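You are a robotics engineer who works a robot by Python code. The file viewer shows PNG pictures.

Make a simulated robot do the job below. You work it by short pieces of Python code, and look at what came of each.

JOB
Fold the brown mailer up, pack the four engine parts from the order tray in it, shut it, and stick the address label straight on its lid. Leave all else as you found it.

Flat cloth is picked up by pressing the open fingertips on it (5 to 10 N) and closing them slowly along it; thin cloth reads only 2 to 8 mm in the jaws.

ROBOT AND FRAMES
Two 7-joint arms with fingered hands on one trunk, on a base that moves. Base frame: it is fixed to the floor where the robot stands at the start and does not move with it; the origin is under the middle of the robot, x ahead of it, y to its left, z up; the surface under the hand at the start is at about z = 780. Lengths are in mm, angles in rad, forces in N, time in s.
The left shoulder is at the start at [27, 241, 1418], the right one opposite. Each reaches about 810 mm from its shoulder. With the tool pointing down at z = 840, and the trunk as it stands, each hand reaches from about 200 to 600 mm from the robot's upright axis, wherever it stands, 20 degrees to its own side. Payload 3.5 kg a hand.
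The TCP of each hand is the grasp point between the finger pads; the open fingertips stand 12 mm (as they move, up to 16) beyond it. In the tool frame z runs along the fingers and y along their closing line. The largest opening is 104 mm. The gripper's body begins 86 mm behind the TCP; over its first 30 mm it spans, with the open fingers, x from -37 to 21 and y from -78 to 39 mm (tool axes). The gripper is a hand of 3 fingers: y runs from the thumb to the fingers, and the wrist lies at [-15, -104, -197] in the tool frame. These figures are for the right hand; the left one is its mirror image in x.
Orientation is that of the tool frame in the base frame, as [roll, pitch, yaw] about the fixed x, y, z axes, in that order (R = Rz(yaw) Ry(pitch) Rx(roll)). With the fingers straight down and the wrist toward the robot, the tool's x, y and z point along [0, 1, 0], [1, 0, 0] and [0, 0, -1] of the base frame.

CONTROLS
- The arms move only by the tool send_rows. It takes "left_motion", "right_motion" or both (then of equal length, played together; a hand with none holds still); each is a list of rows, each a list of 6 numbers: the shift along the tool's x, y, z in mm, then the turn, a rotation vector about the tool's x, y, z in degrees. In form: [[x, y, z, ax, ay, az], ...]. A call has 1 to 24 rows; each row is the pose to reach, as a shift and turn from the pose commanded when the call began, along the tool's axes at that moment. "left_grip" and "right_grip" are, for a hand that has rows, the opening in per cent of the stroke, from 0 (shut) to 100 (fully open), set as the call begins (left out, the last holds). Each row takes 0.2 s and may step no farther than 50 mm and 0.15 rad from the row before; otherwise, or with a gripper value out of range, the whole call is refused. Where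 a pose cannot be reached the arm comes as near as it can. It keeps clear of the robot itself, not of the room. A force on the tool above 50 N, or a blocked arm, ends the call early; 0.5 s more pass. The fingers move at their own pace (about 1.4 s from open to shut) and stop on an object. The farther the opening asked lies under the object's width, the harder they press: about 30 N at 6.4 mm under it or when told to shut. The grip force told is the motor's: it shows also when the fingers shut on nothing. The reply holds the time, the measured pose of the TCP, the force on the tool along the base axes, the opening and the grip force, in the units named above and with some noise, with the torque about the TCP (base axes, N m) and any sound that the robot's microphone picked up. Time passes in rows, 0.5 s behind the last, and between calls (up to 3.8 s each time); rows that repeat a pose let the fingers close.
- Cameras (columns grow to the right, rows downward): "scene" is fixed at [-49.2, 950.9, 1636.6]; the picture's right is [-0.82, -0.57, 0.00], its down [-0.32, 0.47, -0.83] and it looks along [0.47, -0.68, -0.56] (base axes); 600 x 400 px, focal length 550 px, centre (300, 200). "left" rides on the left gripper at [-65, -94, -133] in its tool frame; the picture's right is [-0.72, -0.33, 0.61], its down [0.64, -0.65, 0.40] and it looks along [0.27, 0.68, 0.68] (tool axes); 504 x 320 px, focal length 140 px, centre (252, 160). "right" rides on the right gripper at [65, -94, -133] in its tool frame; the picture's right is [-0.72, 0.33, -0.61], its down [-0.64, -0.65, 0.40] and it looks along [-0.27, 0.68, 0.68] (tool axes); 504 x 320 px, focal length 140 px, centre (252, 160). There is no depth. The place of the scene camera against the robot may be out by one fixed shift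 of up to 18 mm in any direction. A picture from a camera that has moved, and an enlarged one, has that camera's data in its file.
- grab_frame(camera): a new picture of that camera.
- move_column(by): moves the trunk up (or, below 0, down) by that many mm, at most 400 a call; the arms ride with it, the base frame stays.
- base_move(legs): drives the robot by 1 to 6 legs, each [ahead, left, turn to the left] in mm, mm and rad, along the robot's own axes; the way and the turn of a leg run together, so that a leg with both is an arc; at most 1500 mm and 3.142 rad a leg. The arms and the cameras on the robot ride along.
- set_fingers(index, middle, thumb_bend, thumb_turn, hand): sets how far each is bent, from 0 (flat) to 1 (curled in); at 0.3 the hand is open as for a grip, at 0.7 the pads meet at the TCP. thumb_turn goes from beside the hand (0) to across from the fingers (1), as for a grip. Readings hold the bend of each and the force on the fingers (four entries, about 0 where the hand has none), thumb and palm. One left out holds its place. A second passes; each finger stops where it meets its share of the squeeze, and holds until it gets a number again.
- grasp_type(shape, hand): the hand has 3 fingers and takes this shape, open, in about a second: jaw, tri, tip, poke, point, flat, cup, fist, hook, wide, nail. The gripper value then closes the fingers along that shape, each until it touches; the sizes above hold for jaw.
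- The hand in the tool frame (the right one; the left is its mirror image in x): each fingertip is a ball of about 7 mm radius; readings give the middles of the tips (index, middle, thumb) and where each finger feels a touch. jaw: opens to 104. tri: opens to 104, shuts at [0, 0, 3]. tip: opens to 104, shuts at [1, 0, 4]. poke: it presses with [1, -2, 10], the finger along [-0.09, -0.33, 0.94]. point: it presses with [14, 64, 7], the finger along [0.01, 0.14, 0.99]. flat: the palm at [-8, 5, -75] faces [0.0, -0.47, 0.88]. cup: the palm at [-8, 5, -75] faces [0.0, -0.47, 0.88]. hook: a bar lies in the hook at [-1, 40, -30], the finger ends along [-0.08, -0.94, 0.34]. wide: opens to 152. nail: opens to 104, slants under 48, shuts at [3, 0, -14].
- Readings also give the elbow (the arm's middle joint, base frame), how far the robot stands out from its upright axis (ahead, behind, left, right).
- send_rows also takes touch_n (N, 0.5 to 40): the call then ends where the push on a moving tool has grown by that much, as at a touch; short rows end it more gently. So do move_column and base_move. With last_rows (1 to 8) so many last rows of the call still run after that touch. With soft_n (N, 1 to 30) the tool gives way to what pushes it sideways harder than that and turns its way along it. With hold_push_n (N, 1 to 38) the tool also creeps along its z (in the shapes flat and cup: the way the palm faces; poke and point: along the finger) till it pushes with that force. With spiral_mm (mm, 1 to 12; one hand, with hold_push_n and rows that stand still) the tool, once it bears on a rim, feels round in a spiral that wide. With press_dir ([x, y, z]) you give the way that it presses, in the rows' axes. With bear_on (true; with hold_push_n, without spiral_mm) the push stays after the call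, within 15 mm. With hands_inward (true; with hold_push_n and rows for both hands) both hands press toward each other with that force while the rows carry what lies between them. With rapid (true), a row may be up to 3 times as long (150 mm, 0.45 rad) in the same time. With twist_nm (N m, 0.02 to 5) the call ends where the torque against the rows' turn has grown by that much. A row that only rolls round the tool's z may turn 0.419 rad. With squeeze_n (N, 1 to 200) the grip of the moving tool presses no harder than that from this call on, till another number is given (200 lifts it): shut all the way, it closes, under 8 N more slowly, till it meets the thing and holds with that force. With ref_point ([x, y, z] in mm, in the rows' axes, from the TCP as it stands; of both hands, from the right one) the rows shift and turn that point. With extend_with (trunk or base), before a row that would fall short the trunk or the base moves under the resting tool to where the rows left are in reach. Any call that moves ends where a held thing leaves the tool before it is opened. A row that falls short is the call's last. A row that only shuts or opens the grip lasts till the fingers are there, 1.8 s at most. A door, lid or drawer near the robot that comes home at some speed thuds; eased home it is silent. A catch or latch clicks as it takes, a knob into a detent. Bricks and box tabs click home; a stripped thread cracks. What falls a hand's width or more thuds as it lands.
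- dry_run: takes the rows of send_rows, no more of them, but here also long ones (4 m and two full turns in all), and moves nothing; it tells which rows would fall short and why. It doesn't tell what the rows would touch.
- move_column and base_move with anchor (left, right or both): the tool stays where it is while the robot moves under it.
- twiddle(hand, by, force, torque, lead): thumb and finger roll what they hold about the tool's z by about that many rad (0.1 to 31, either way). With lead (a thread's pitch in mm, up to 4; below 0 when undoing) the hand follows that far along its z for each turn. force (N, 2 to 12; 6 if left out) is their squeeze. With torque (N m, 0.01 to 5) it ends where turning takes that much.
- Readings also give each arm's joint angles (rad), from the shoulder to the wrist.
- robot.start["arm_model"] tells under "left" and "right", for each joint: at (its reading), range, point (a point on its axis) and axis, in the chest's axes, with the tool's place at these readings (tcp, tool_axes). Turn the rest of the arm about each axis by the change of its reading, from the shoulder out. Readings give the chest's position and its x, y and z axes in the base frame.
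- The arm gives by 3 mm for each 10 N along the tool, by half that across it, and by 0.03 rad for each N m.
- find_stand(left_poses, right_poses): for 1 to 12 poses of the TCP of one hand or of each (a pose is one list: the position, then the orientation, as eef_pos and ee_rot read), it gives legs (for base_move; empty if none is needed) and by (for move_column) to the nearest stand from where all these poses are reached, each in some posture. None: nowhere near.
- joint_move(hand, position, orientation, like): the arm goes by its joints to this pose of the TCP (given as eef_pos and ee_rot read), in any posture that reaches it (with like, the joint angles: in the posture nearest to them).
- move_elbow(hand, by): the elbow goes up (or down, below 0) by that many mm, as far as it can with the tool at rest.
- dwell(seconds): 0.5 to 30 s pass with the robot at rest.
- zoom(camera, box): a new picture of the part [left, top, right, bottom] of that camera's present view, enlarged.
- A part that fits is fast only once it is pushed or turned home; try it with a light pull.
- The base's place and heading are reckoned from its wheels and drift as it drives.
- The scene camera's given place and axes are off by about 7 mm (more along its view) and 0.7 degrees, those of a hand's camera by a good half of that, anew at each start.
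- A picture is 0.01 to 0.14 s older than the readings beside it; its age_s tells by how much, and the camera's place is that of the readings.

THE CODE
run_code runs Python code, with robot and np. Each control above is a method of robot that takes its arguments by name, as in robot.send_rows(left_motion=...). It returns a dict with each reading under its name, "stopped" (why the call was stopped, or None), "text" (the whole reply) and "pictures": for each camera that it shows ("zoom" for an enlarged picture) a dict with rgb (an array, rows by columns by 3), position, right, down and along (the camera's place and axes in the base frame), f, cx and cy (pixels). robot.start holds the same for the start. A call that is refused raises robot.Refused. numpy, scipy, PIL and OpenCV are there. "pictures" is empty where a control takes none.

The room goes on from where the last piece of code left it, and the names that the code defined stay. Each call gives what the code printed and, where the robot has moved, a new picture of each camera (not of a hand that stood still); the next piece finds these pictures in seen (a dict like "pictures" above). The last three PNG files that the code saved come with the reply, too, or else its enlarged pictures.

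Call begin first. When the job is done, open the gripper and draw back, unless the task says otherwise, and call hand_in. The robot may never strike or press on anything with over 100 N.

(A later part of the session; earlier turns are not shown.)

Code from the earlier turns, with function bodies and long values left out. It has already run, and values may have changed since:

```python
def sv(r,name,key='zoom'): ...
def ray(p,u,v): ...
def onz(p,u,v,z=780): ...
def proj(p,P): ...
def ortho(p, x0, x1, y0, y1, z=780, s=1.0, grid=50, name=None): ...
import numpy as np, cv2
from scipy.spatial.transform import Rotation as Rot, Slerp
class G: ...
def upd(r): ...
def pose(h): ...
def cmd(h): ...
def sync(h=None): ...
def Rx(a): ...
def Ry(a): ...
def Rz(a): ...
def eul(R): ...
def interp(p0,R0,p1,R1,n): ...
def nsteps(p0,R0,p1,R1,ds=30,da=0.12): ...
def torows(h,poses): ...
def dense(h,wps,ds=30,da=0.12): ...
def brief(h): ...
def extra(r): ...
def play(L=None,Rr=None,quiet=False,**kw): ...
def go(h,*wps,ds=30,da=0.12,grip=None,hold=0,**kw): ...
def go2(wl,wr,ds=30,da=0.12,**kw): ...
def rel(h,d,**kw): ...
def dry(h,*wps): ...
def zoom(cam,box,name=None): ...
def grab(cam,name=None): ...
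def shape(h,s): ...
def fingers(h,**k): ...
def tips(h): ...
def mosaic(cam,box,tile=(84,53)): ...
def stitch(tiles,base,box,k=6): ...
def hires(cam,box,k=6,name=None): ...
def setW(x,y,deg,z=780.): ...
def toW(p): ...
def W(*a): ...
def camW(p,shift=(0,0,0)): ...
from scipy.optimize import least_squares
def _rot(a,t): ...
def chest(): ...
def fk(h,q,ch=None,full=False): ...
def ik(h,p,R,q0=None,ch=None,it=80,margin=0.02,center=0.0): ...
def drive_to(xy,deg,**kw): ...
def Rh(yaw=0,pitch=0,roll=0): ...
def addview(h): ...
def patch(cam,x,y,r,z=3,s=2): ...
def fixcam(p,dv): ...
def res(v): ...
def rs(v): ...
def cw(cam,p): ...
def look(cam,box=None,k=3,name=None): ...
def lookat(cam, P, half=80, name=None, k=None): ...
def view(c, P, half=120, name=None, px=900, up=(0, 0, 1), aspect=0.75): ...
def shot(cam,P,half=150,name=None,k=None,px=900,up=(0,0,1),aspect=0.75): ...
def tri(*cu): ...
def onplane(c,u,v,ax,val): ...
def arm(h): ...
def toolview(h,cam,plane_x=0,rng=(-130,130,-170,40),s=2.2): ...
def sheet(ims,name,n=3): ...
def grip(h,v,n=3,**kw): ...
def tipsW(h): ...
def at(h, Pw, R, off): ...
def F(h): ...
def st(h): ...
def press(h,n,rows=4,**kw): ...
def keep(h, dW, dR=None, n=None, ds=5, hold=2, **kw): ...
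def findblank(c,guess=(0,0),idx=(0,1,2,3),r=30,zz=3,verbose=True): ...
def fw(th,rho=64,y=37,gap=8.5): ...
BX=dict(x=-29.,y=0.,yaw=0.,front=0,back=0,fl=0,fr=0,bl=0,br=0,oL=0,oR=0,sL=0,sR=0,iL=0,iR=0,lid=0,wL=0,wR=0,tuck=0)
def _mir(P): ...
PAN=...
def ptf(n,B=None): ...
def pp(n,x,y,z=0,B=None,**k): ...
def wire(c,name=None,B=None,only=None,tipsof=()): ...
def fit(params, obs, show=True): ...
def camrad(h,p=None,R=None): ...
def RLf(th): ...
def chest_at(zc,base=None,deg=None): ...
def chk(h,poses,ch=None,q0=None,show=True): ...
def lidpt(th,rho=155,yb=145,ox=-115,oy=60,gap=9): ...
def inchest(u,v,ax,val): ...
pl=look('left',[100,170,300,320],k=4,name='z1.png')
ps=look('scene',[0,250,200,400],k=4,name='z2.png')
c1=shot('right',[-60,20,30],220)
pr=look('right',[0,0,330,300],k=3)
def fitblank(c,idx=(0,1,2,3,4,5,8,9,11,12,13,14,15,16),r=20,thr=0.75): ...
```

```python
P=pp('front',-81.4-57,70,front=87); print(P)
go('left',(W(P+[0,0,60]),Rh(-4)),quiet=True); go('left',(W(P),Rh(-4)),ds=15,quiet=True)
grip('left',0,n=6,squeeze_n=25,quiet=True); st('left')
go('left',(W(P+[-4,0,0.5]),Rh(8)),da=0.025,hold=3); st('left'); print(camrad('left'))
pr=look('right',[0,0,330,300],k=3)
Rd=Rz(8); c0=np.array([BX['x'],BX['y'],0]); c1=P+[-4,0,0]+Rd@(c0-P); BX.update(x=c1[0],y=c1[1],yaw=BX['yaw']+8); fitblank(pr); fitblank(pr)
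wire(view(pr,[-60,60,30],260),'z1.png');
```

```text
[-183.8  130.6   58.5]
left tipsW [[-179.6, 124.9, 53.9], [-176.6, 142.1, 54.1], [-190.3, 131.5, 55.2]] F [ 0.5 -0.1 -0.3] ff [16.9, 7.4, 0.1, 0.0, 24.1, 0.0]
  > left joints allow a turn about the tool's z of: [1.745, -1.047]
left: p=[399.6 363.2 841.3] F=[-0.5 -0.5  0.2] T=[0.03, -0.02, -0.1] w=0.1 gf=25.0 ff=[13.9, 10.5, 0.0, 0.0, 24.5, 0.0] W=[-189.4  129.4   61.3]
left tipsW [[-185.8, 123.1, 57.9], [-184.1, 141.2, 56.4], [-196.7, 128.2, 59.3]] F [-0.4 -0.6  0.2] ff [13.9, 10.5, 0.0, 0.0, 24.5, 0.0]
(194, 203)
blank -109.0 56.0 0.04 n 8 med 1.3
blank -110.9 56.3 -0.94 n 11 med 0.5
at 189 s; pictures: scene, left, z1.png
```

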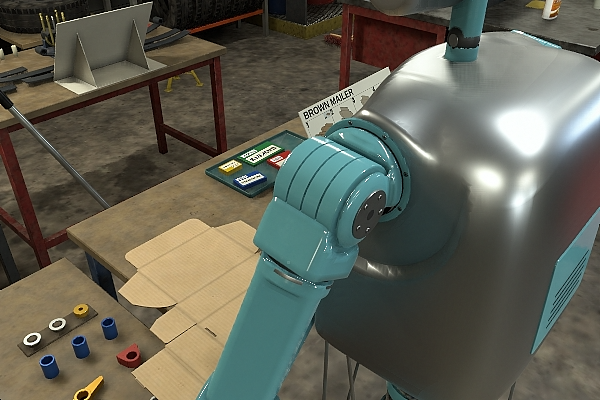

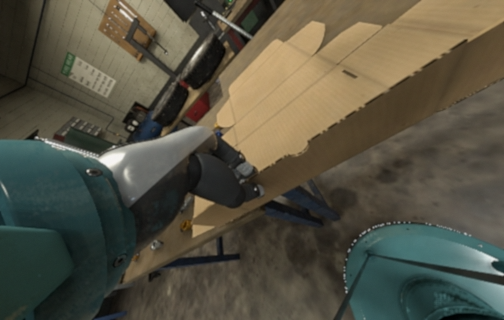

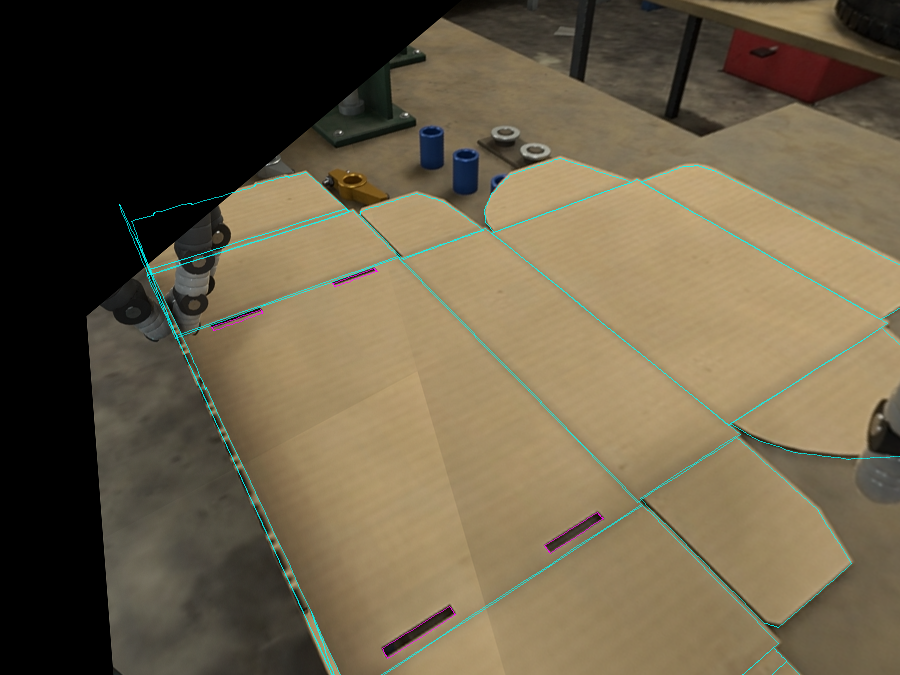

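```python
go('left',(W(P+[-2,0,0.5]),Rh(16)),da=0.02,hold=3); st('left'); print(camrad('left'))
go('left',(W(P+[-2,0,0.5]),Rh(10)),da=0.04,quiet=True)
grip('left',45,n=4,quiet=True)
rel('left',[0,0,60],ds=15,quiet=True)
go('left',(W(-130,260,150),Rh(-40)),quiet=True)
pr=look('right',[0,0,330,300],k=3)
Rd=Rz(6); c0=np.array([BX['x'],BX['y'],0]); c1=P+Rd@(c0-P); BX.update(x=c1[0],y=c1[1],yaw=BX['yaw']+6); fitblank(pr); fitblank(pr)
wire(view(pr,[-60,60,30],260),'z1.png')
shape('left','flat')
for tb,tt in[(0,0),(0.3,0),(1,0),(0,0.4),(0,1),(1,1),(1,0.4)]:
    fingers('left',thumb_bend=tb,thumb_turn=tt)
```

```text
> left joints allow a turn about the tool's z of: [1.92, -1.047]
left: p=[403.6 364.2 838.2] F=[ 1.3 -0.4  2.1] T=[0.02, -0.05, -0.09] w=0.1 gf=24.7 ff=[14.1, 11.0, 0.0, 0.1, 24.5, 0.0] W=[-185.6  131.    58.2]
left tipsW [[-181.1, 125.2, 54.8], [-182.2, 142.1, 53.7], [-192.8, 128.1, 55.5]] F [ 1.3 -0.2  2.1] ff [14.1, 11.0, 0.0, 0.1, 24.5, 0.0]
(208, 200)
blank -99.9 66.0 6.01 n 13 med 0.7
blank -99.8 66.0 6.0 n 13 med 0.6
left flat [[-11.4, 94.7, -23.7], [10.8, 100.0, -12.7], [-47.2, 53.7, -45.1]] [0.02, 0.05, 0.34, 0.16] 
left [[-12.1, 96.2, -24.0], [11.3, 105.8, -18.6], [-107.3, -22.6, -76.8]] [0.0, 0.0, 0.33, 0.07] [0.1, 0.0, 0.1, 0.1, 0.1, 0.0] 
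left [[-12.1, 96.2, -24.0], [11.3, 105.8, -18.6], [-107.6, -27.7, -80.7]] [0.0, 0.0, 0.29, 0.01] [0.1, 0.0, 0.1, 0.0, 0.0, 0.0] 
left [[-12.1, 96.2, -24.0], [11.3, 105.8, -18.6], [-54.0, 39.7, -53.2]] [0.0, 0.0, 0.94, 0.23] [0.1, 0.0, 0.0, 0.1, 0.0, 0.1] 
left [[-12.1, 96.2, -24.0], [11.3, 105.8, -18.6], [-84.2, -57.2, -35.2]] [0.0, 0.0, 0.1, 0.35] [0.0, 0.0, 0.0, 0.0, 0.0, 0.1] 
left [[-12.1, 96.2, -24.0], [11.3, 105.8, -18.6], [-33.2, -77.8, -11.2]] [0.0, 0.0, 0.05, 0.75] [0.1, 0.1, 0.1, 0.1, 0.1, 0.0] 
left [[-12.1, 96.2, -24.0], [11.3, 105.8, -18.6], [-2.9, 12.6, -1.1]] [0.0, 0.0, 0.33, 1.0] [0.0, 0.1, 0.0, 0.0, 0.0, 0.1] 
left [[-12.1, 96.2, -24.0], [11.3, 105.8, -18.6], [-42.7, 27.6, -25.9]] [0.0, 0.0, 0.94, 0.25] [0.0, 0.1, 0.1, 0.0, 0.0, 0.0]
at 207 s; pictures: scene, left, z1.png
```

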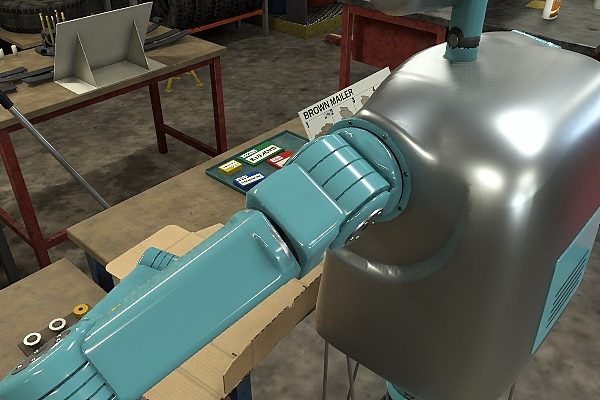

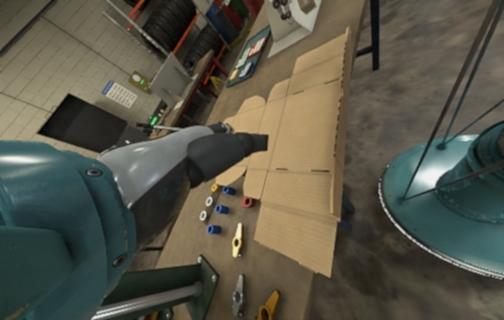

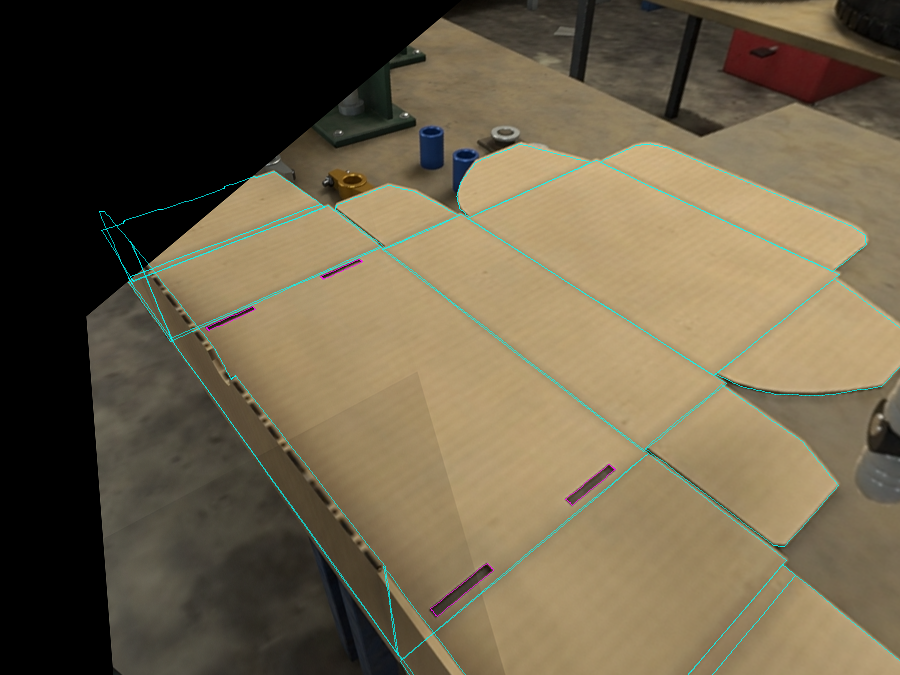

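```python
fingers('left',thumb_bend=0.3,thumb_turn=0.0)
pl=look('left',[60,200,300,320],k=3,name='z2.png')
v=view(pr,[-60,60,30],260)
print([onplane(v,*uv,2,-70) for uv in[(312,128),(338,143),(414,122)]])
print([onplane(cw('left',seen['left']),*uv,2,-70) for uv in[(200,256),(220,275),(205,318)]])
offI=np.array(G.S['left_fingertips'][0]); offM=np.array(G.S['left_fingertips'][1])
def lidpt(th,rho=152,yb=128,gap=9):
    return pp('back',81.4+rho,yb,-gap,back=th)
def lidR(th):
    return Rh(np.interp(th,[0,45,90,140],[-52,-66,-74,-66]),np.interp(th,[0,45,90,140],[30,33,25,12]))
for zc in(1280,1248,1210):
    chk('left',[at('left',lidpt(th),lidR(th),offI) for th in(-2,15,30,45,65,90,115,140)],chest_at(zc),q0=[0.5,0.5,-1,1,0,0.3,0.3])
for th in(-2,45,90,140):
    p,R=at('left',lidpt(th),lidR(th),offI); print(th,lidpt(th),'wrist',toW(p+R@[15,-104,-197]),'cam',toW(p+R@[-65,-94,-133]),'thumb',toW(p+R@[-107,-27,-80]),'mid',toW(p+R@offM))
```

```text
left [[-12.1, 96.2, -24.0], [11.3, 105.8, -18.6], [-106.1, -25.7, -71.4]] [0.0, 0.0, 0.32, 0.05] [0.1, 0.0, 0.0, 0.0, 0.1, 0.0] 
[array([ 69.3, 577.3, -70. ]), array([ 78.3, 520. , -70. ]), array([188.1, 520.5, -70. ])]
[array([190.7, 531.2, -70. ]), array([ 70.9, 519.6, -70. ]), array([ 70. , 627.2, -70. ])]
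[(45, np.float64(0.05)), (31, np.float64(0.04)), (19, np.float64(0.02)), (1, np.float64(0.01)), (0, np.float64(0.0)), (0, np.float64(0.0)), (0, np.float64(0.0)), (0, np.float64(0.0))]
[(21, np.float64(0.02)), (10, np.float64(0.01)), (1, np.float64(0.01)), (9, np.float64(0.05)), (29, np.float64(0.16)), (54, np.float64(0.3)), (89, np.float64(0.48)), (109, np.float64(0.59))]
[(0, np.float64(0.0)), (0, np.float64(0.0)), (0, np.float64(0.0)), (0, np.float64(0.0)), (0, np.float64(0.0)), (0, np.float64(0.0)), (0, np.float64(0.0)), (0, np.float64(0.0))]
-2 [118.6 217.6 -12.7] wrist [-20.1 439.1  37. ] cam [-58.1 357.8 -13.4] thumb [-39.1 265.3 -25.8] mid [143.8 223.4 -12.6]
45 [ 81.  213.7 102.7] wrist [ -0.8 464.2 138.8] cam [-56.3 392.1  90.5] thumb [-60.1 297.3  82.6] mid [106.9 213.2 103.4]
90 [-23.2 202.7 153.6] wrist [-67.4 454.9 225.8] cam [-134.3  398.1  172. ] thumb [-151.8  306.6  152.3] mid [  2.3 198.6 152.8]
140 [-142.2  190.2  106.2] wrist [-211.8  413.   233.8] cam [-275.5  359.3  173.3] thumb [-282.7  272.3  135.4] mid [-116.6  190.1  102.9]
at 209 s; pictures: scene, left, z2.png
```

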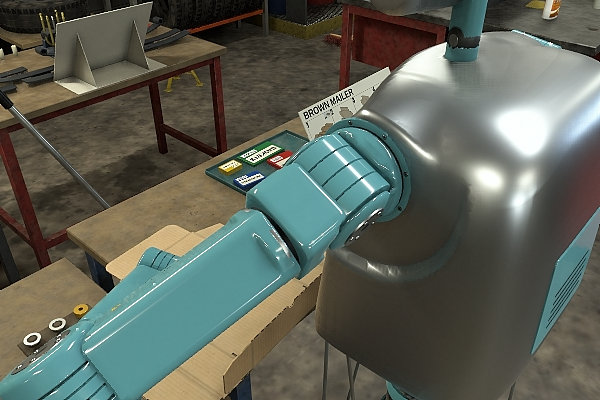

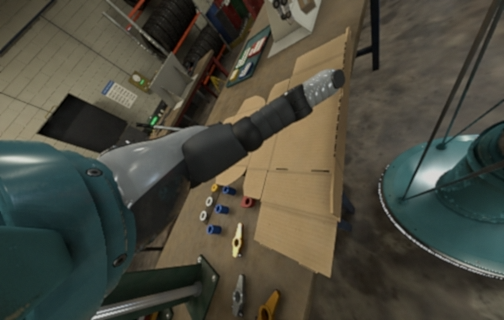

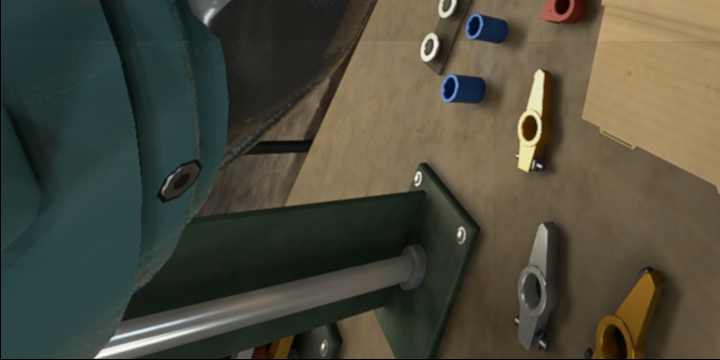

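```python
lib9=r'''
def chain(K,T,Ls,bulge,ratio=0.8):
    K=np.array(K,float);T=np.array(T,float); d=np.linalg.norm(T-K); u=(T-K)/d
    n=np.array(bulge,float); n=n-u*(n@u); n/=np.linalg.norm(n)+1e-9
    Ls=np.array(Ls,float)*max(1,d/sum(Ls))
    def pts(a):
        an=np.array([0,-a,-a*(1+ratio)]); return np.r_[[[0,0]],np.cumsum(np.c_[Ls*np.cos(an),Ls*np.sin(an)],0)]
    A=np.linspace(0,1.9,96); a=A[np.argmin([abs(np.linalg.norm(pts(a)[-1])-d) for a in A])]
    P=pts(a); t=np.arctan2(P[-1,1],P[-1,0]); P=P@np.array([[np.cos(t),-np.sin(t)],[np.sin(t),np.cos(t)]])
    return K+P[:,:1]*u+P[:,1:]*n
def handpts(h,tp=None):
    m=np.array([-1 if h=='left' else 1,1,1.]); tp=np.array(G.S[h+'_fingertips'] if tp is None else tp,float)*m
    out=[]
    def cap(nm,a,b,r0,r1=None):
        r1=r0 if r1 is None else r1; n=max(2,int(np.linalg.norm(np.array(b)-a)/5))
        for t in np.linspace(0,1,n): out.append((nm,(np.array(a)*(1-t)+np.array(b)*t)*m,r0*(1-t)+r1*t))
    for nm,K,T,Ls in(('idx',(10,29,-80),tp[0],(44,25,18)),('mid',(-12,34,-80),tp[1],(48,29,18))):
        u=T-K; P=chain(K,T,Ls,(0,u[2],-u[1])); cap(nm+'1',P[0],P[1],9.5,8.5);cap(nm+'2',P[1],P[2],8.5,8);cap(nm+'3',P[2],P[3],7.5,7)
    T=tp[2]; K=np.array((10,-27,-97.)); P=chain(K,T,(45,34,22),(0.5 if T[0]>25 else 0,-1,0.1)); cap('th1',P[0],P[1],14,12);cap('th2',P[1],P[2],10,9);cap('th3',P[2],P[3],8.5,7)
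    for x in(-15,7): cap('palm',(x,-42,-112),(x,20,-87),19,13)
    cap('wrist',(-13,-56,-138),(-15,-104,-197),36,45); cap('cam',(65,-96,-140),(65,-105,-150),19); cap('cam',(20,-75,-150),(60,-95,-145),8)
    return np.array([o[0] for o in out]),np.array([o[1] for o in out]),np.array([o[2] for o in out])
def polyd(P,poly):
    poly=np.array(poly,float); a=poly; b=np.roll(poly,-1,0); ab=b-a
    t=np.clip(((P[:,None,:2]-a)*ab).sum(-1)/(ab**2).sum(-1),0,1); d=np.linalg.norm(P[:,None,:2]-a-t[...,None]*ab,axis=-1).min(1)
    x,y=P[:,:1],P[:,1:2]; ins=(((a[:,1]>y)!=(b[:,1]>y))&(x<ab[:,0]*(y-a[:,1])/(ab[:,1]+1e-12)+a[:,0])).sum(1)%2==1
    d[ins]=0; return np.hypot(d,P[:,2])
def clear(h,ps,B=None,tp=None,lim=8,hp=None,**k):
    B=dict(B or BX,**k); nm,Q,r=hp or handpts(h,tp); p,R=ps; Q=toW(Q@R.T+p); res={}
    for n in PAN:
        Rn,t=ptf(n,B); d=polyd((Q-t)@Rn,PAN[n][3])-r-1.5
        for part in set(nm[d<lim]): res[part+'-'+n]=round(float(d[nm==part].min()),1)
    on=(Q[:,0]>-170)&(Q[:,1]<200); d=np.where(on,Q[:,2]-r,99)
    for part in set(nm[d<lim-3]): res[part+'-table']=round(float(d[nm==part].min()),1)
    return {str(k):v for k,v in sorted(res.items(),key=lambda kv:kv[1])}
'''
open('lib9.py','w').write(lib9); exec(lib9)
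BX['front']=88
def Rh2(yaw,pitch,roll):
    # roll about the line of the stretched fingers (positive = left side up)
    R=Rh(yaw,pitch); return R@Rot.from_rotvec(np.radians(roll)*np.array([0,0.75,0.66])).as_matrix()
def lidpt(th,rho=138,yb=128,gap=9): return pp('back',81.4+rho,yb,-gap,back=th)
def lidR(th): return Rh2(np.interp(th,[0,45,90,140],[-52,-64,-72,-66]),np.interp(th,[0,45,90,140],[28,30,25,12]),-28)
for th in(-1,15,30,45,65,90,115,140):
    p,R=at('left',lidpt(th),lidR(th),offI); print(th,clear('left',(p,R),back=max(th,0)))
    if th<0: print('wrist',toW(p+R@[15,-104,-197]),'cam',toW(p+R@[-65,-94,-133]),'thumb',toW(p+R@[-107,-27,-80]),'mid',toW(p+R@offM))
for zc in(1280,1248,1225):
    chk('left',[at('left',lidpt(th),lidR(th),offI) for th in(-2,15,30,45,65,90,115,140)],chest_at(zc),q0=[0.5,0.5,-1,1,0,0.3,0.3])
shot('right',[100,575,150],330,'z1.png');
```

```text
-1 {'idx2-wL': -7.1, 'idx1-wL': -7.1, 'mid1-wL': -2.1, 'mid2-wL': -1.2, 'idx3-wL': -1.2, 'th2-bl': -0.1, 'th2-oL': 0.5, 'th2-sL': 2.2, 'th2-iL': 4.0, 'th3-oL': 4.1, 'th1-bl': 4.5, 'th3-bl': 5.4, 'mid3-wL': 7.3, 'th1-iL': 7.7}
wrist [-37.7 435.8  36.9] cam [-78.8 342.   26.3] thumb [-51.9 250.7  29.6] mid [127.2 222.9 -21. ]
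15 {'idx2-wL': -9.7, 'idx1-wL': -6.2, 'idx3-wL': -5.4, 'mid1-wL': -3.8, 'mid2-wL': -2.1, 'idx3-lid': 7.9}
30 {'idx2-wL': -9.1, 'idx3-wL': -6.3, 'idx1-wL': -4.0, 'mid1-wL': -2.8, 'mid2-wL': 1.0, 'idx3-lid': 7.9}
45 {'idx2-wL': -9.1, 'idx3-wL': -6.3, 'idx1-wL': -4.0, 'mid1-wL': 0.5, 'mid2-wL': 5.1, 'idx3-lid': 7.9}
65 {'idx2-wL': -8.7, 'idx3-wL': -5.9, 'idx1-wL': -4.8, 'mid1-wL': 3.2, 'idx3-lid': 7.9}
90 {'idx1-wL': -9.6, 'idx2-wL': -9.3, 'idx3-wL': -3.5, 'idx3-lid': 7.9}
115 {'idx1-wL': -5.0, 'idx2-wL': -3.7, 'idx3-wL': -1.1, 'idx3-lid': 7.9}
140 {'idx3-wL': 0.5, 'idx2-wL': 2.8, 'mid3-wL': 4.7, 'idx1-wL': 6.8, 'idx3-lid': 7.9}
[(34, np.float64(0.04)), (20, np.float64(0.02)), (8, np.float64(0.01)), (4, np.float64(0.02)), (21, np.float64(0.12)), (42, np.float64(0.23)), (72, np.float64(0.39)), (88, np.float64(0.48))]
[(12, np.float64(0.01)), (0, np.float64(0.0)), (0, np.float64(0.0)), (0, np.float64(0.0)), (0, np.float64(0.0)), (0, np.float64(0.0)), (0, np.float64(0.0)), (0, np.float64(0.0))]
[(0, np.float64(0.0)), (0, np.float64(0.0)), (0, np.float64(0.0)), (0, np.float64(0.0)), (0, np.float64(0.0)), (0, np.float64(0.0)), (0, np.float64(0.0)), (0, np.float64(0.0))]
at 209 s; pictures: z1.png
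```

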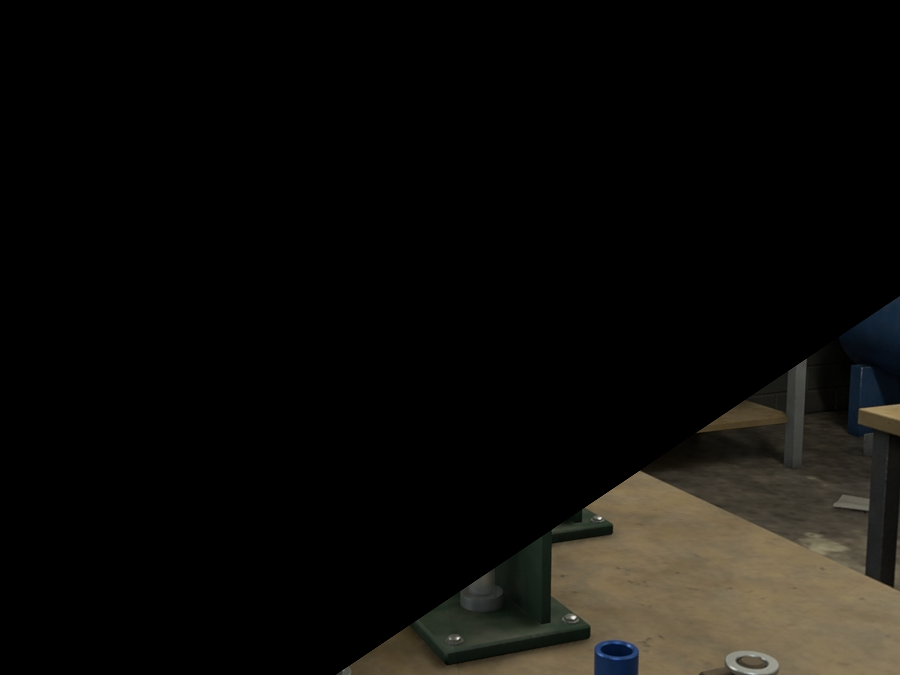

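```python
def Bp(x,y,z=0): return pp('base',x,y,z-1.6)
def Rb(yaw=0,pitch=0,roll=0): return Rh(BX['yaw']+yaw,pitch,roll)
go('right',(W(Bp(8,-10,130)),Rb(70)),grip=75,quiet=True)
r=upd(robot.move_column(by=-105,anchor='both')); sync(); print(extra(r),G.S['chest position']); arm('left'); arm('right')
go('right',(W(Bp(8,-10,25)),Rb(70)),ds=20,quiet=True)
go('right',(W(Bp(8,-10,8)),Rb(70)),ds=4,touch_n=3,quiet=True); st('right')
shot('right',[100,575,100],330,'z1.png')
def lidR(th): return Rh2(np.interp(th,[0,45,90,140],[-52,-64,-72,-66]),np.interp(th,[0,45,90,140],[28,30,25,12]),np.interp(th,[0,45,90],[-38,-28,-20]))
for yb,z in[(200,60),(200,20),(200,-12),(165,-12),(128,-12)]:
    ps=at('left',pp('base',81.4+138-(yb-128)*0.3,yb,z-1.6),lidR(0),offI); print(yb,z,clear('left',ps),toW(ps[0]+ps[1]@offM))
```

```text
[154.2, 285.2, 1226.0]
left q [0.72, 1.48, -1.03, 2.51, 0.9, -0.79, 0.47] elbowW [-362.7  558.5  409.2] wristW [-201.3  338.1  348.2]
right q [0.8, 0.31, -1.0, 1.99, 0.88, -1.37, -0.07] elbowW [-201.6 -289.5  226.7] wristW [-99.5 -49.8 329. ]
right tipsW [[-84.7, 102.8, 11.4], [-68.4, 98.7, 11.0], [-100.3, 10.5, 12.9]] F [-0.4 -1.   1.8] ff [0.1, 2.2, 0.0, 0.0, 0.0, 0.0]
200 60 {} [ 96.3 291.8  45.3]
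200 20 {} [ 96.3 291.8   5.3]
200 -12 {'th1-iL': 1.3, 'th2-iL': 3.8} [ 96.3 291.8 -26.7]
165 -12 {'idx3-wL': 3.5, 'th1-iL': 4.4, 'idx2-wL': 6.3, 'th2-iL': 6.4} [110.5 258.1 -26.7]
128 -12 {'idx2-wL': -4.9, 'idx1-wL': -4.9, 'idx3-wL': 1.1, 'mid1-wL': 4.0, 'mid2-wL': 4.9} [125.4 222.5 -26.7]
at 216 s; pictures: scene, right, left, z1.png
```

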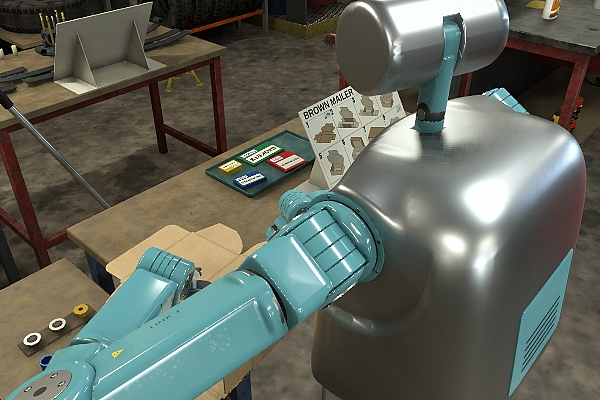

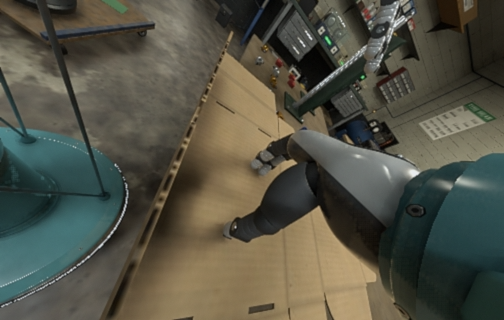

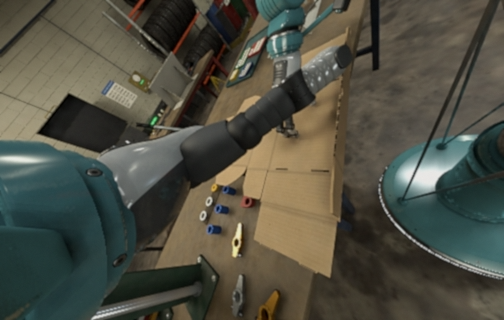

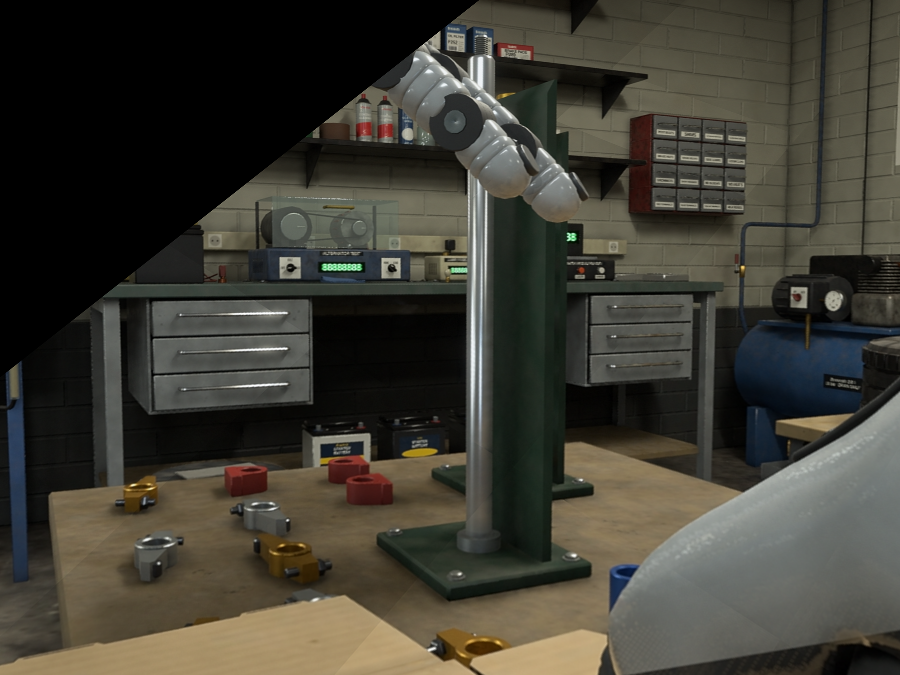

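```python
wp=[at('left',pp('base',81.4+138-(yb-128)*0.3,yb,z-1.6),lidR(0),offI) for yb,z in[(190,120),(196,40)]]
go('left',*wp); arm('left')
press('right',16,rows=8,bear_on=True,quiet=True); st('right')
wp=[at('left',pp('base',81.4+138-(yb-128)*0.3,yb,z-1.6),lidR(0),offI) for yb,z in[(196,-11),(165,-11)]]
go('left',*wp,ds=6,touch_n=2.5); st('left'); arm('left')
c=shot('scene',[90,230,0],130); wire(c,'z1.png')
c=shot('left',[90,230,0],130,'z2.png')
```

```text
> left joints allow a turn about the tool's z of: [0.175, -0.698]
left: p=[614.2 520.6 762.4] F=[-0.1  0.6  0.1] T=[0.04, -0.01, -0.01] w=152.2 gf=0.1 ff=[0.0, 0.1, 0.1, 0.0, 0.1, 0.1] W=[  2.5 313.8 -17.6]
left q [0.51, 0.75, -0.7, 0.87, 2.45, -1.02, -1.28] elbowW [-294.5  453.8  238.4] wristW [-67.6 501.3  81.5]
right tipsW [[-84.8, 103.9, 11.4], [-68.7, 98.2, 9.7], [-100.4, 11.4, 10.5]] F [-2.3 -3.3 15.6] ff [0.0, 12.1, 0.1, 0.0, 4.4, 0.1]
  > left joints allow a turn about the tool's z of: [0.0, -0.698]
left: p=[622.4 488.3 712.9] F=[0.2 0.  0. ] T=[0.02, 0.02, -0.01] w=152.2 gf=0.1 ff=[0.0, 0.0, 0.1, 0.0, 0.1, 0.0] W=[ 14.9 282.8 -67.1]
left tipsW [[91.1, 251.8, -10.5], [111.2, 259.2, -23.9], [-62.8, 285.3, 46.9]] F [0.2 0.  0. ] ff [0.0, 0.0, 0.1, 0.0, 0.1, 0.0]
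left q [0.66, 0.5, -0.72, 0.42, 2.41, -1.14, -1.47] elbowW [-244.9  390.6  221.9] wristW [-54.8 470.7  32.7]
at 225 s; pictures: scene, left, z1.png, z2.png
```

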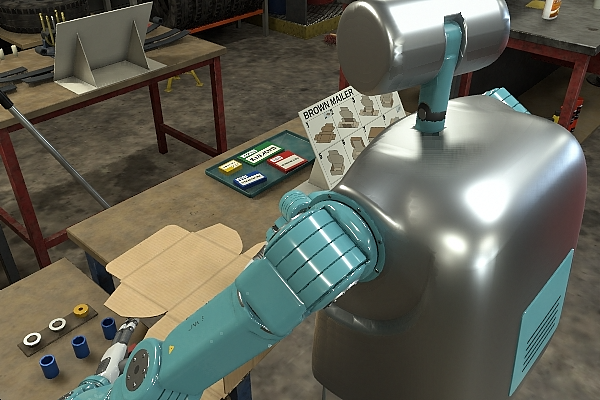

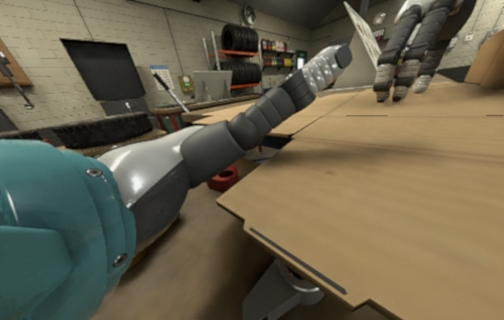

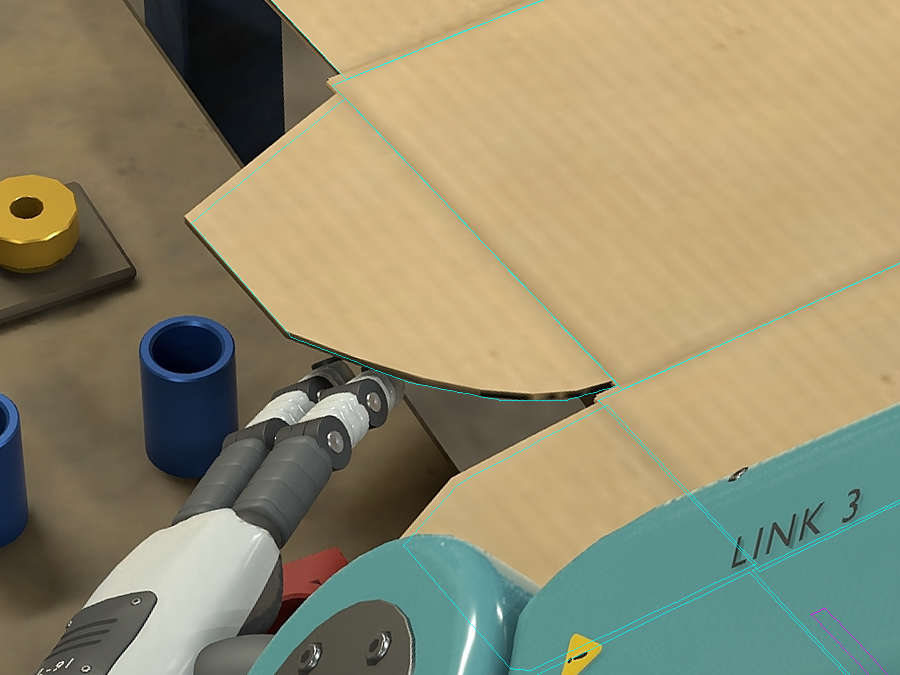

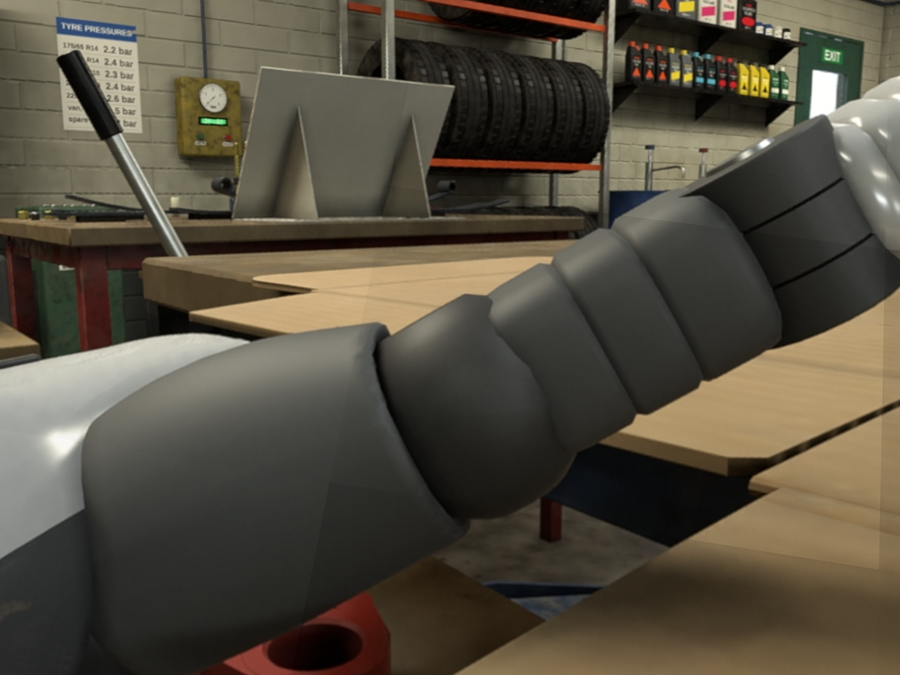

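```python
go('left',at('left',pp('base',81.4+132,148,-11.6),lidR(0),offI),at('left',lidpt(2,136,135),lidR(2),offI),ds=5,quiet=True); st('left')
for ths in([8,15],[25,35]):
    go('left',*[at('left',lidpt(th),lidR(th),offI) for th in ths],ds=7,hold=2,quiet=True); st('left')
st('right')
BX['back']=35
c=shot('right',[50,130,60],220); wire(c,'z1.png')
c=shot('scene',[60,160,50],200); wire(c,'z2.png');
```

```text
left tipsW [[102.3, 224.6, -2.1], [122.0, 230.6, -14.6], [-52.7, 258.8, 53.4]] F [-0.1  0.8 -1.5] ff [1.0, 0.0, 0.1, 0.1, 0.1, 0.1]
left tipsW [[100.0, 218.3, 26.1], [121.9, 222.4, 16.0], [-53.0, 262.1, 77.5]] F [-0.6  0.6 -2.4] ff [2.2, 0.1, 0.0, 0.0, 0.0, 0.0]
left tipsW [[86.7, 217.3, 67.8], [108.5, 219.7, 62.0], [-65.4, 276.3, 112.1]] F [-0.2  1.2 -3.1] ff [3.4, 0.0, 0.1, 0.0, 0.1, 0.1]
right tipsW [[-82.5, 106.0, 10.8], [-65.5, 101.2, 10.3], [-99.9, 13.2, 10.4]] F [-0.1 -1.2 17.7] ff [0.0, 10.1, 0.0, 0.0, 6.7, 0.0]
at 231 s; pictures: scene, left, z1.png, z2.png
```

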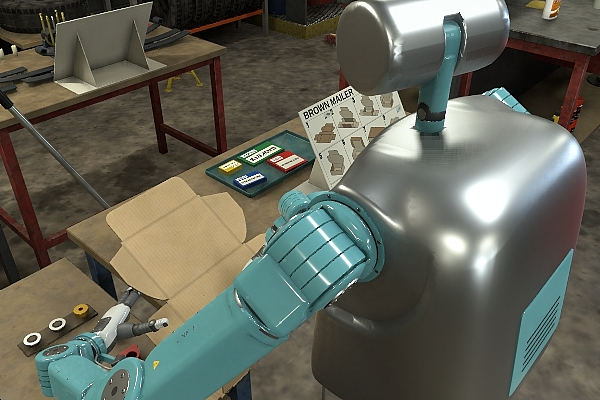

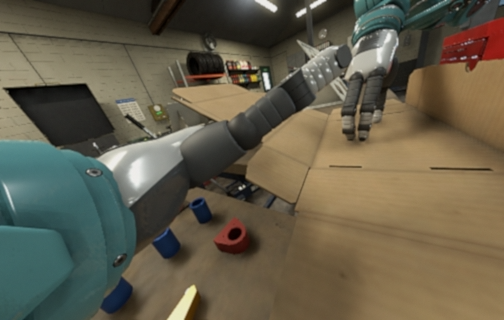

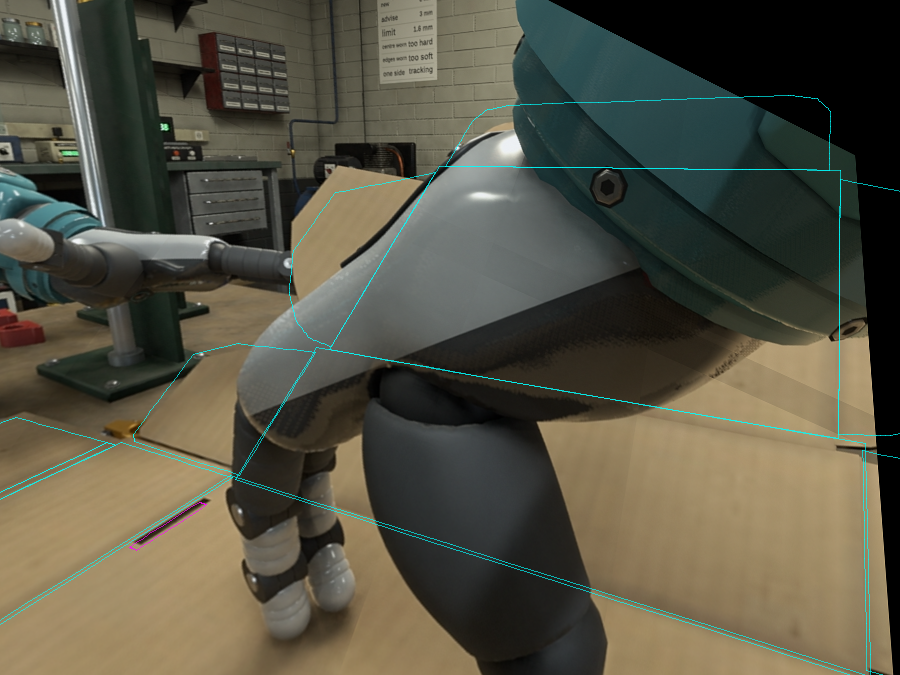

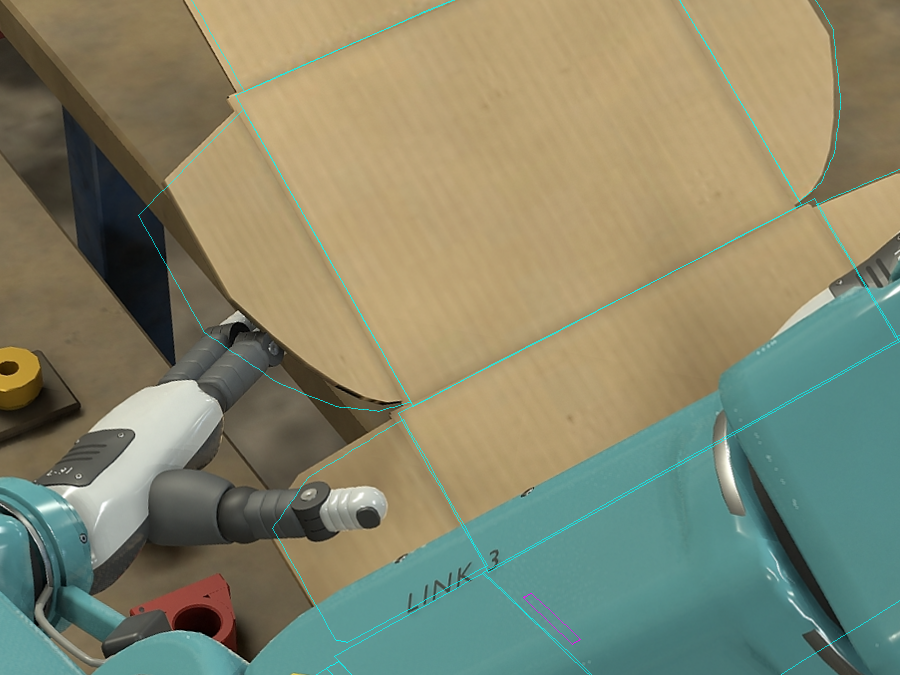

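```python
for b in(85,95,105,115): print(b,clear('right',pose('right'),back=b,lid=6,lim=25))
for ths in([48,60],[72,82,92]):
    go('left',*[at('left',lidpt(th),lidR(th),offI) for th in ths],ds=7,hold=2,quiet=True); st('left')
BX['back']=88
c=shot('scene',[0,140,120],240); wire(c,'z1.png')
go('left',*[at('left',lidpt(th),lidR(th),offI) for th in (80,65,50,42)],ds=9,hold=2,quiet=True); st('left')
BX['back']=55
c=shot('scene',[40,140,100],240); wire(c,'z2.png');
```

```text
85 {'mid3-base': -0.0, 'th3-base': 0.3, 'idx3-base': 0.6, 'mid3-table': 3.1, 'th3-table': 3.4, 'idx3-table': 3.7, 'mid2-base': 13.7, 'mid2-table': 16.8, 'idx2-base': 17.4, 'th2-base': 20.0, 'idx2-table': 20.5}
95 {'mid3-base': -0.0, 'th3-base': 0.3, 'idx3-base': 0.6, 'mid3-table': 3.1, 'th3-table': 3.4, 'idx3-table': 3.7, 'mid2-base': 13.7, 'wrist-lid': 16.2, 'wrist-wR': 16.2, 'mid2-table': 16.8, 'idx2-base': 17.4, 'wrist-tuck': 17.8, 'th2-base': 20.0, 'idx2-table': 20.5, 'mid1-back': 24.6, 'mid2-back': 24.6, 'palm-lid': 24.7}
105 {'wrist-lid': -23.3, 'wrist-wR': -23.1, 'wrist-tuck': -21.8, 'mid3-base': -0.0, 'th3-base': 0.3, 'idx3-base': 0.6, 'mid3-table': 3.1, 'th3-table': 3.4, 'idx3-table': 3.7, 'palm-lid': 5.6, 'mid1-lid': 9.5, 'mid1-back': 13.4, 'mid2-base': 13.7, 'mid2-back': 14.5, 'mid2-table': 16.8, 'idx2-base': 17.4, 'th2-base': 20.0, 'mid2-lid': 20.5, 'idx2-table': 20.5, 'mid3-back': 23.7, 'palm-back': 23.9}
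115 {'wrist-lid': -37.4, 'wrist-wR': -29.6, 'wrist-tuck': -27.5, 'palm-lid': -13.9, 'mid1-lid': -8.7, 'mid3-base': -0.0, 'mid1-back': 0.0, 'th3-base': 0.3, 'idx3-base': 0.6, 'mid3-table': 3.1, 'th3-table': 3.4, 'mid2-back': 3.6, 'idx3-table': 3.7, 'mid2-lid': 10.1, 'idx1-lid': 10.6, 'mid2-base': 13.7, 'th1-lid': 14.7, 'mid2-table': 16.8, 'cam-lid': 16.9, 'idx2-base': 17.4, 'mid3-back': 17.5, 'palm-back': 18.6, 'th2-base': 20.0, 'idx2-table': 20.5, 'idx1-back': 22.5, 'idx2-back': 24.9}
left tipsW [[44.6, 212.4, 111.9], [67.3, 212.6, 106.2], [-102.2, 286.4, 148.5]] F [ 0.9  1.6 -2.8] ff [2.3, 0.1, 0.0, 0.1, 0.1, 0.0]
left tipsW [[-25.6, 204.4, 135.7], [-4.3, 203.3, 130.6], [-167.4, 291.3, 171.3]] F [ 1.4  0.5 -1.3] ff [1.8, 0.1, 0.1, 0.0, 0.1, 0.0]
left tipsW [[75.0, 215.2, 87.2], [97.6, 217.5, 77.7], [-74.9, 281.7, 123.4]] F [0.2 0.2 0.8] ff [0.1, 0.0, 0.1, 0.1, 0.0, 0.0]
at 240 s; pictures: scene, left, z1.png, z2.png
```

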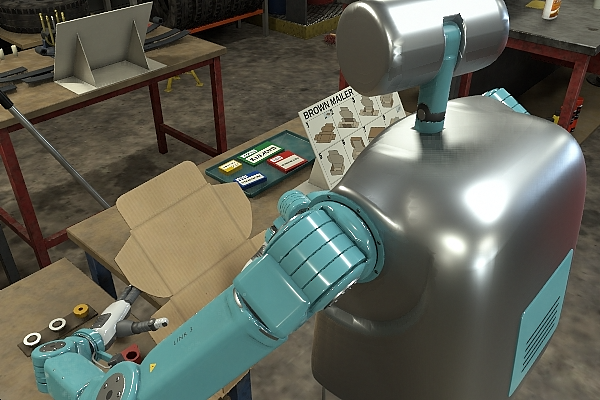

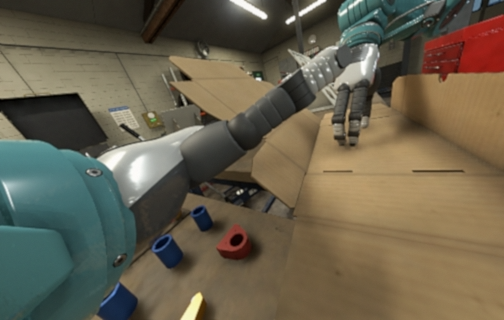

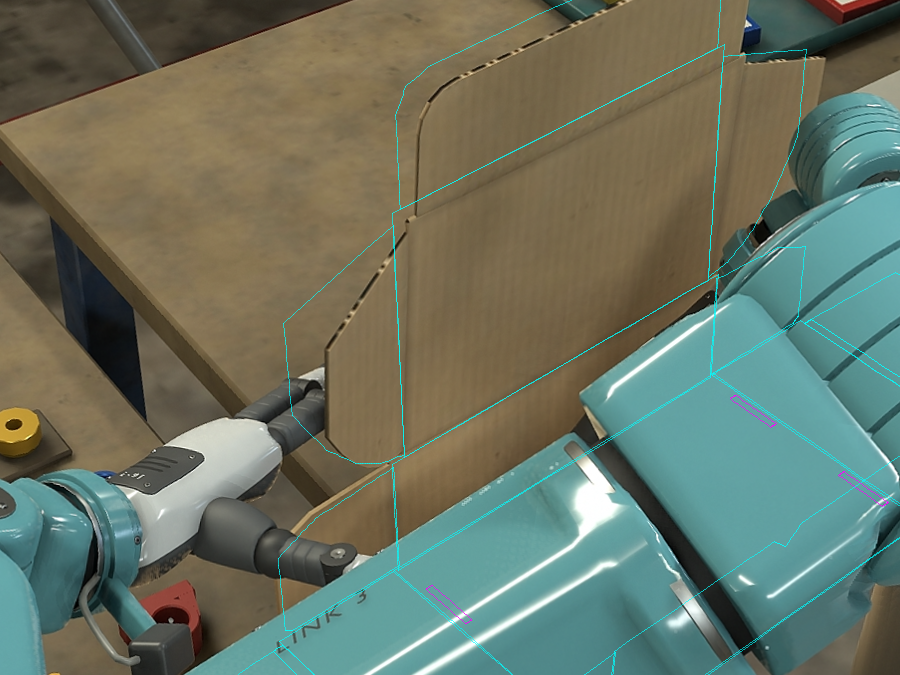

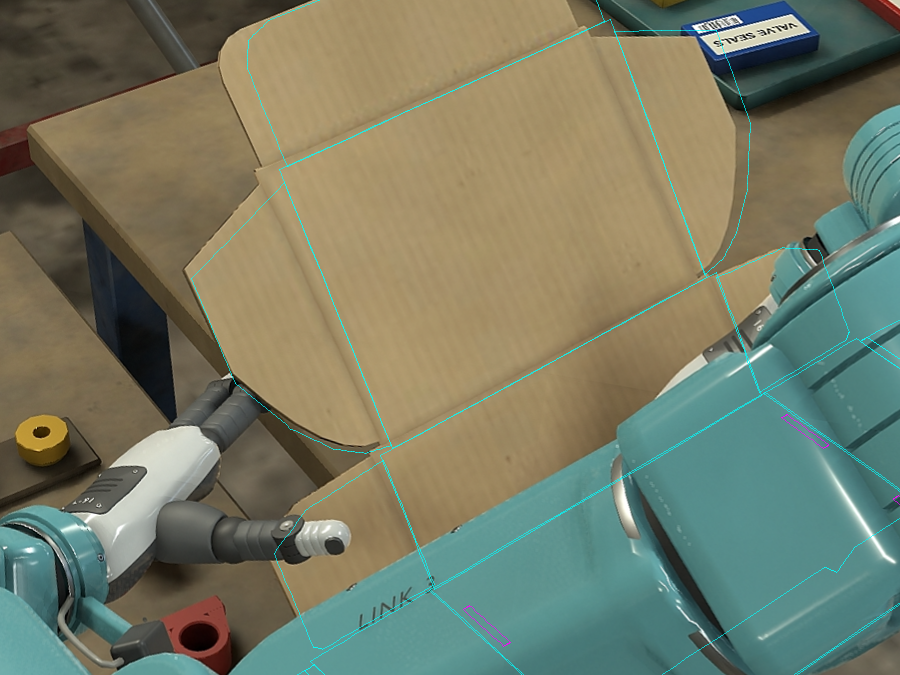

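```python
hold2=(W(Bp(-5,-222,15)),Rb(75))
for b,l in((100,5),(120,8),(135,12),(142,15)): print(b,clear('right',hold2,back=b,lid=l,lim=15))
sync(); rel('right',[0,0,25],ds=10,quiet=True)
go('right',(W(Bp(0,-120,40)),Rb(75)),(W(Bp(-5,-222,40)),Rb(75)),(W(Bp(-5,-222,22)),Rb(75)),quiet=True); arm('right')
go('right',(W(Bp(-5,-222,8)),Rb(75)),ds=4,touch_n=3,quiet=True); st('right')
press('right',22,rows=10,bear_on=True,quiet=True); st('right')
for th in(100,120,140): print(th,clear('left',at('left',lidpt(th,135,120),lidR(th),offI),back=th-5,lid=8,wL=20))
c=shot('right',[-60,60,60],240); wire(c,'z1.png');
```

```text
100 {'idx3-oR': 1.6, 'th3-iR': 2.3, 'mid3-oR': 2.7, 'idx3-table': 4.7, 'th3-table': 5.4, 'mid3-table': 5.8}
120 {'idx3-oR': 1.6, 'th3-iR': 2.3, 'mid3-oR': 2.7, 'idx3-table': 4.7, 'th3-table': 5.4, 'mid3-table': 5.8, 'mid1-wR': 13.7, 'mid1-br': 14.1, 'palm-wR': 14.6, 'mid2-br': 14.7}
135 {'mid1-br': -1.7, 'mid2-br': -1.7, 'idx3-oR': 1.6, 'th3-iR': 2.3, 'mid3-oR': 2.7, 'idx3-table': 4.7, 'th3-table': 5.4, 'mid3-table': 5.8, 'idx1-wR': 6.8, 'mid1-wR': 13.5, 'mid2-wR': 13.7, 'idx2-wR': 14.8}
142 {'mid2-br': -6.8, 'mid1-br': -0.7, 'idx3-oR': 1.6, 'th3-iR': 2.3, 'mid3-oR': 2.7, 'idx3-table': 4.7, 'th3-table': 5.4, 'mid3-table': 5.8, 'idx1-wR': 7.9, 'mid3-br': 8.4, 'idx2-wR': 8.8}
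  !short right 7.4 0.009
  !short right 4.0 0.005
right q [0.57, 0.88, -0.9, 1.86, 1.32, -0.98, -0.78] elbowW [-291.9 -437.4  262.3] wristW [ -81.3 -258.2  219. ]
right tipsW [[-79.8, -108.9, 13.0], [-63.0, -111.2, 11.7], [-87.8, -203.0, 13.2]] F [0.  0.4 1.3] ff [0.0, 1.2, 0.1, 0.0, 0.1, 0.1]
right tipsW [[-79.5, -108.1, 11.6], [-62.6, -110.4, 10.5], [-87.3, -202.2, 11.0]] F [-3.5 -4.4 23.1] ff [0.0, 14.3, 0.0, 0.0, 8.4, 0.0]
100 {'idx3-wL': -1.0, 'idx3-lid': -0.1, 'idx2-wL': 1.3, 'idx1-wL': 5.5}
120 {'idx3-wL': -1.1, 'idx3-lid': -0.2, 'idx2-wL': 3.5}
140 {'idx3-wL': -1.2, 'idx3-lid': -0.2, 'mid3-wL': 5.7, 'mid3-lid': 5.9, 'idx2-wL': 6.5}
at 247 s; pictures: scene, right, z1.png
```

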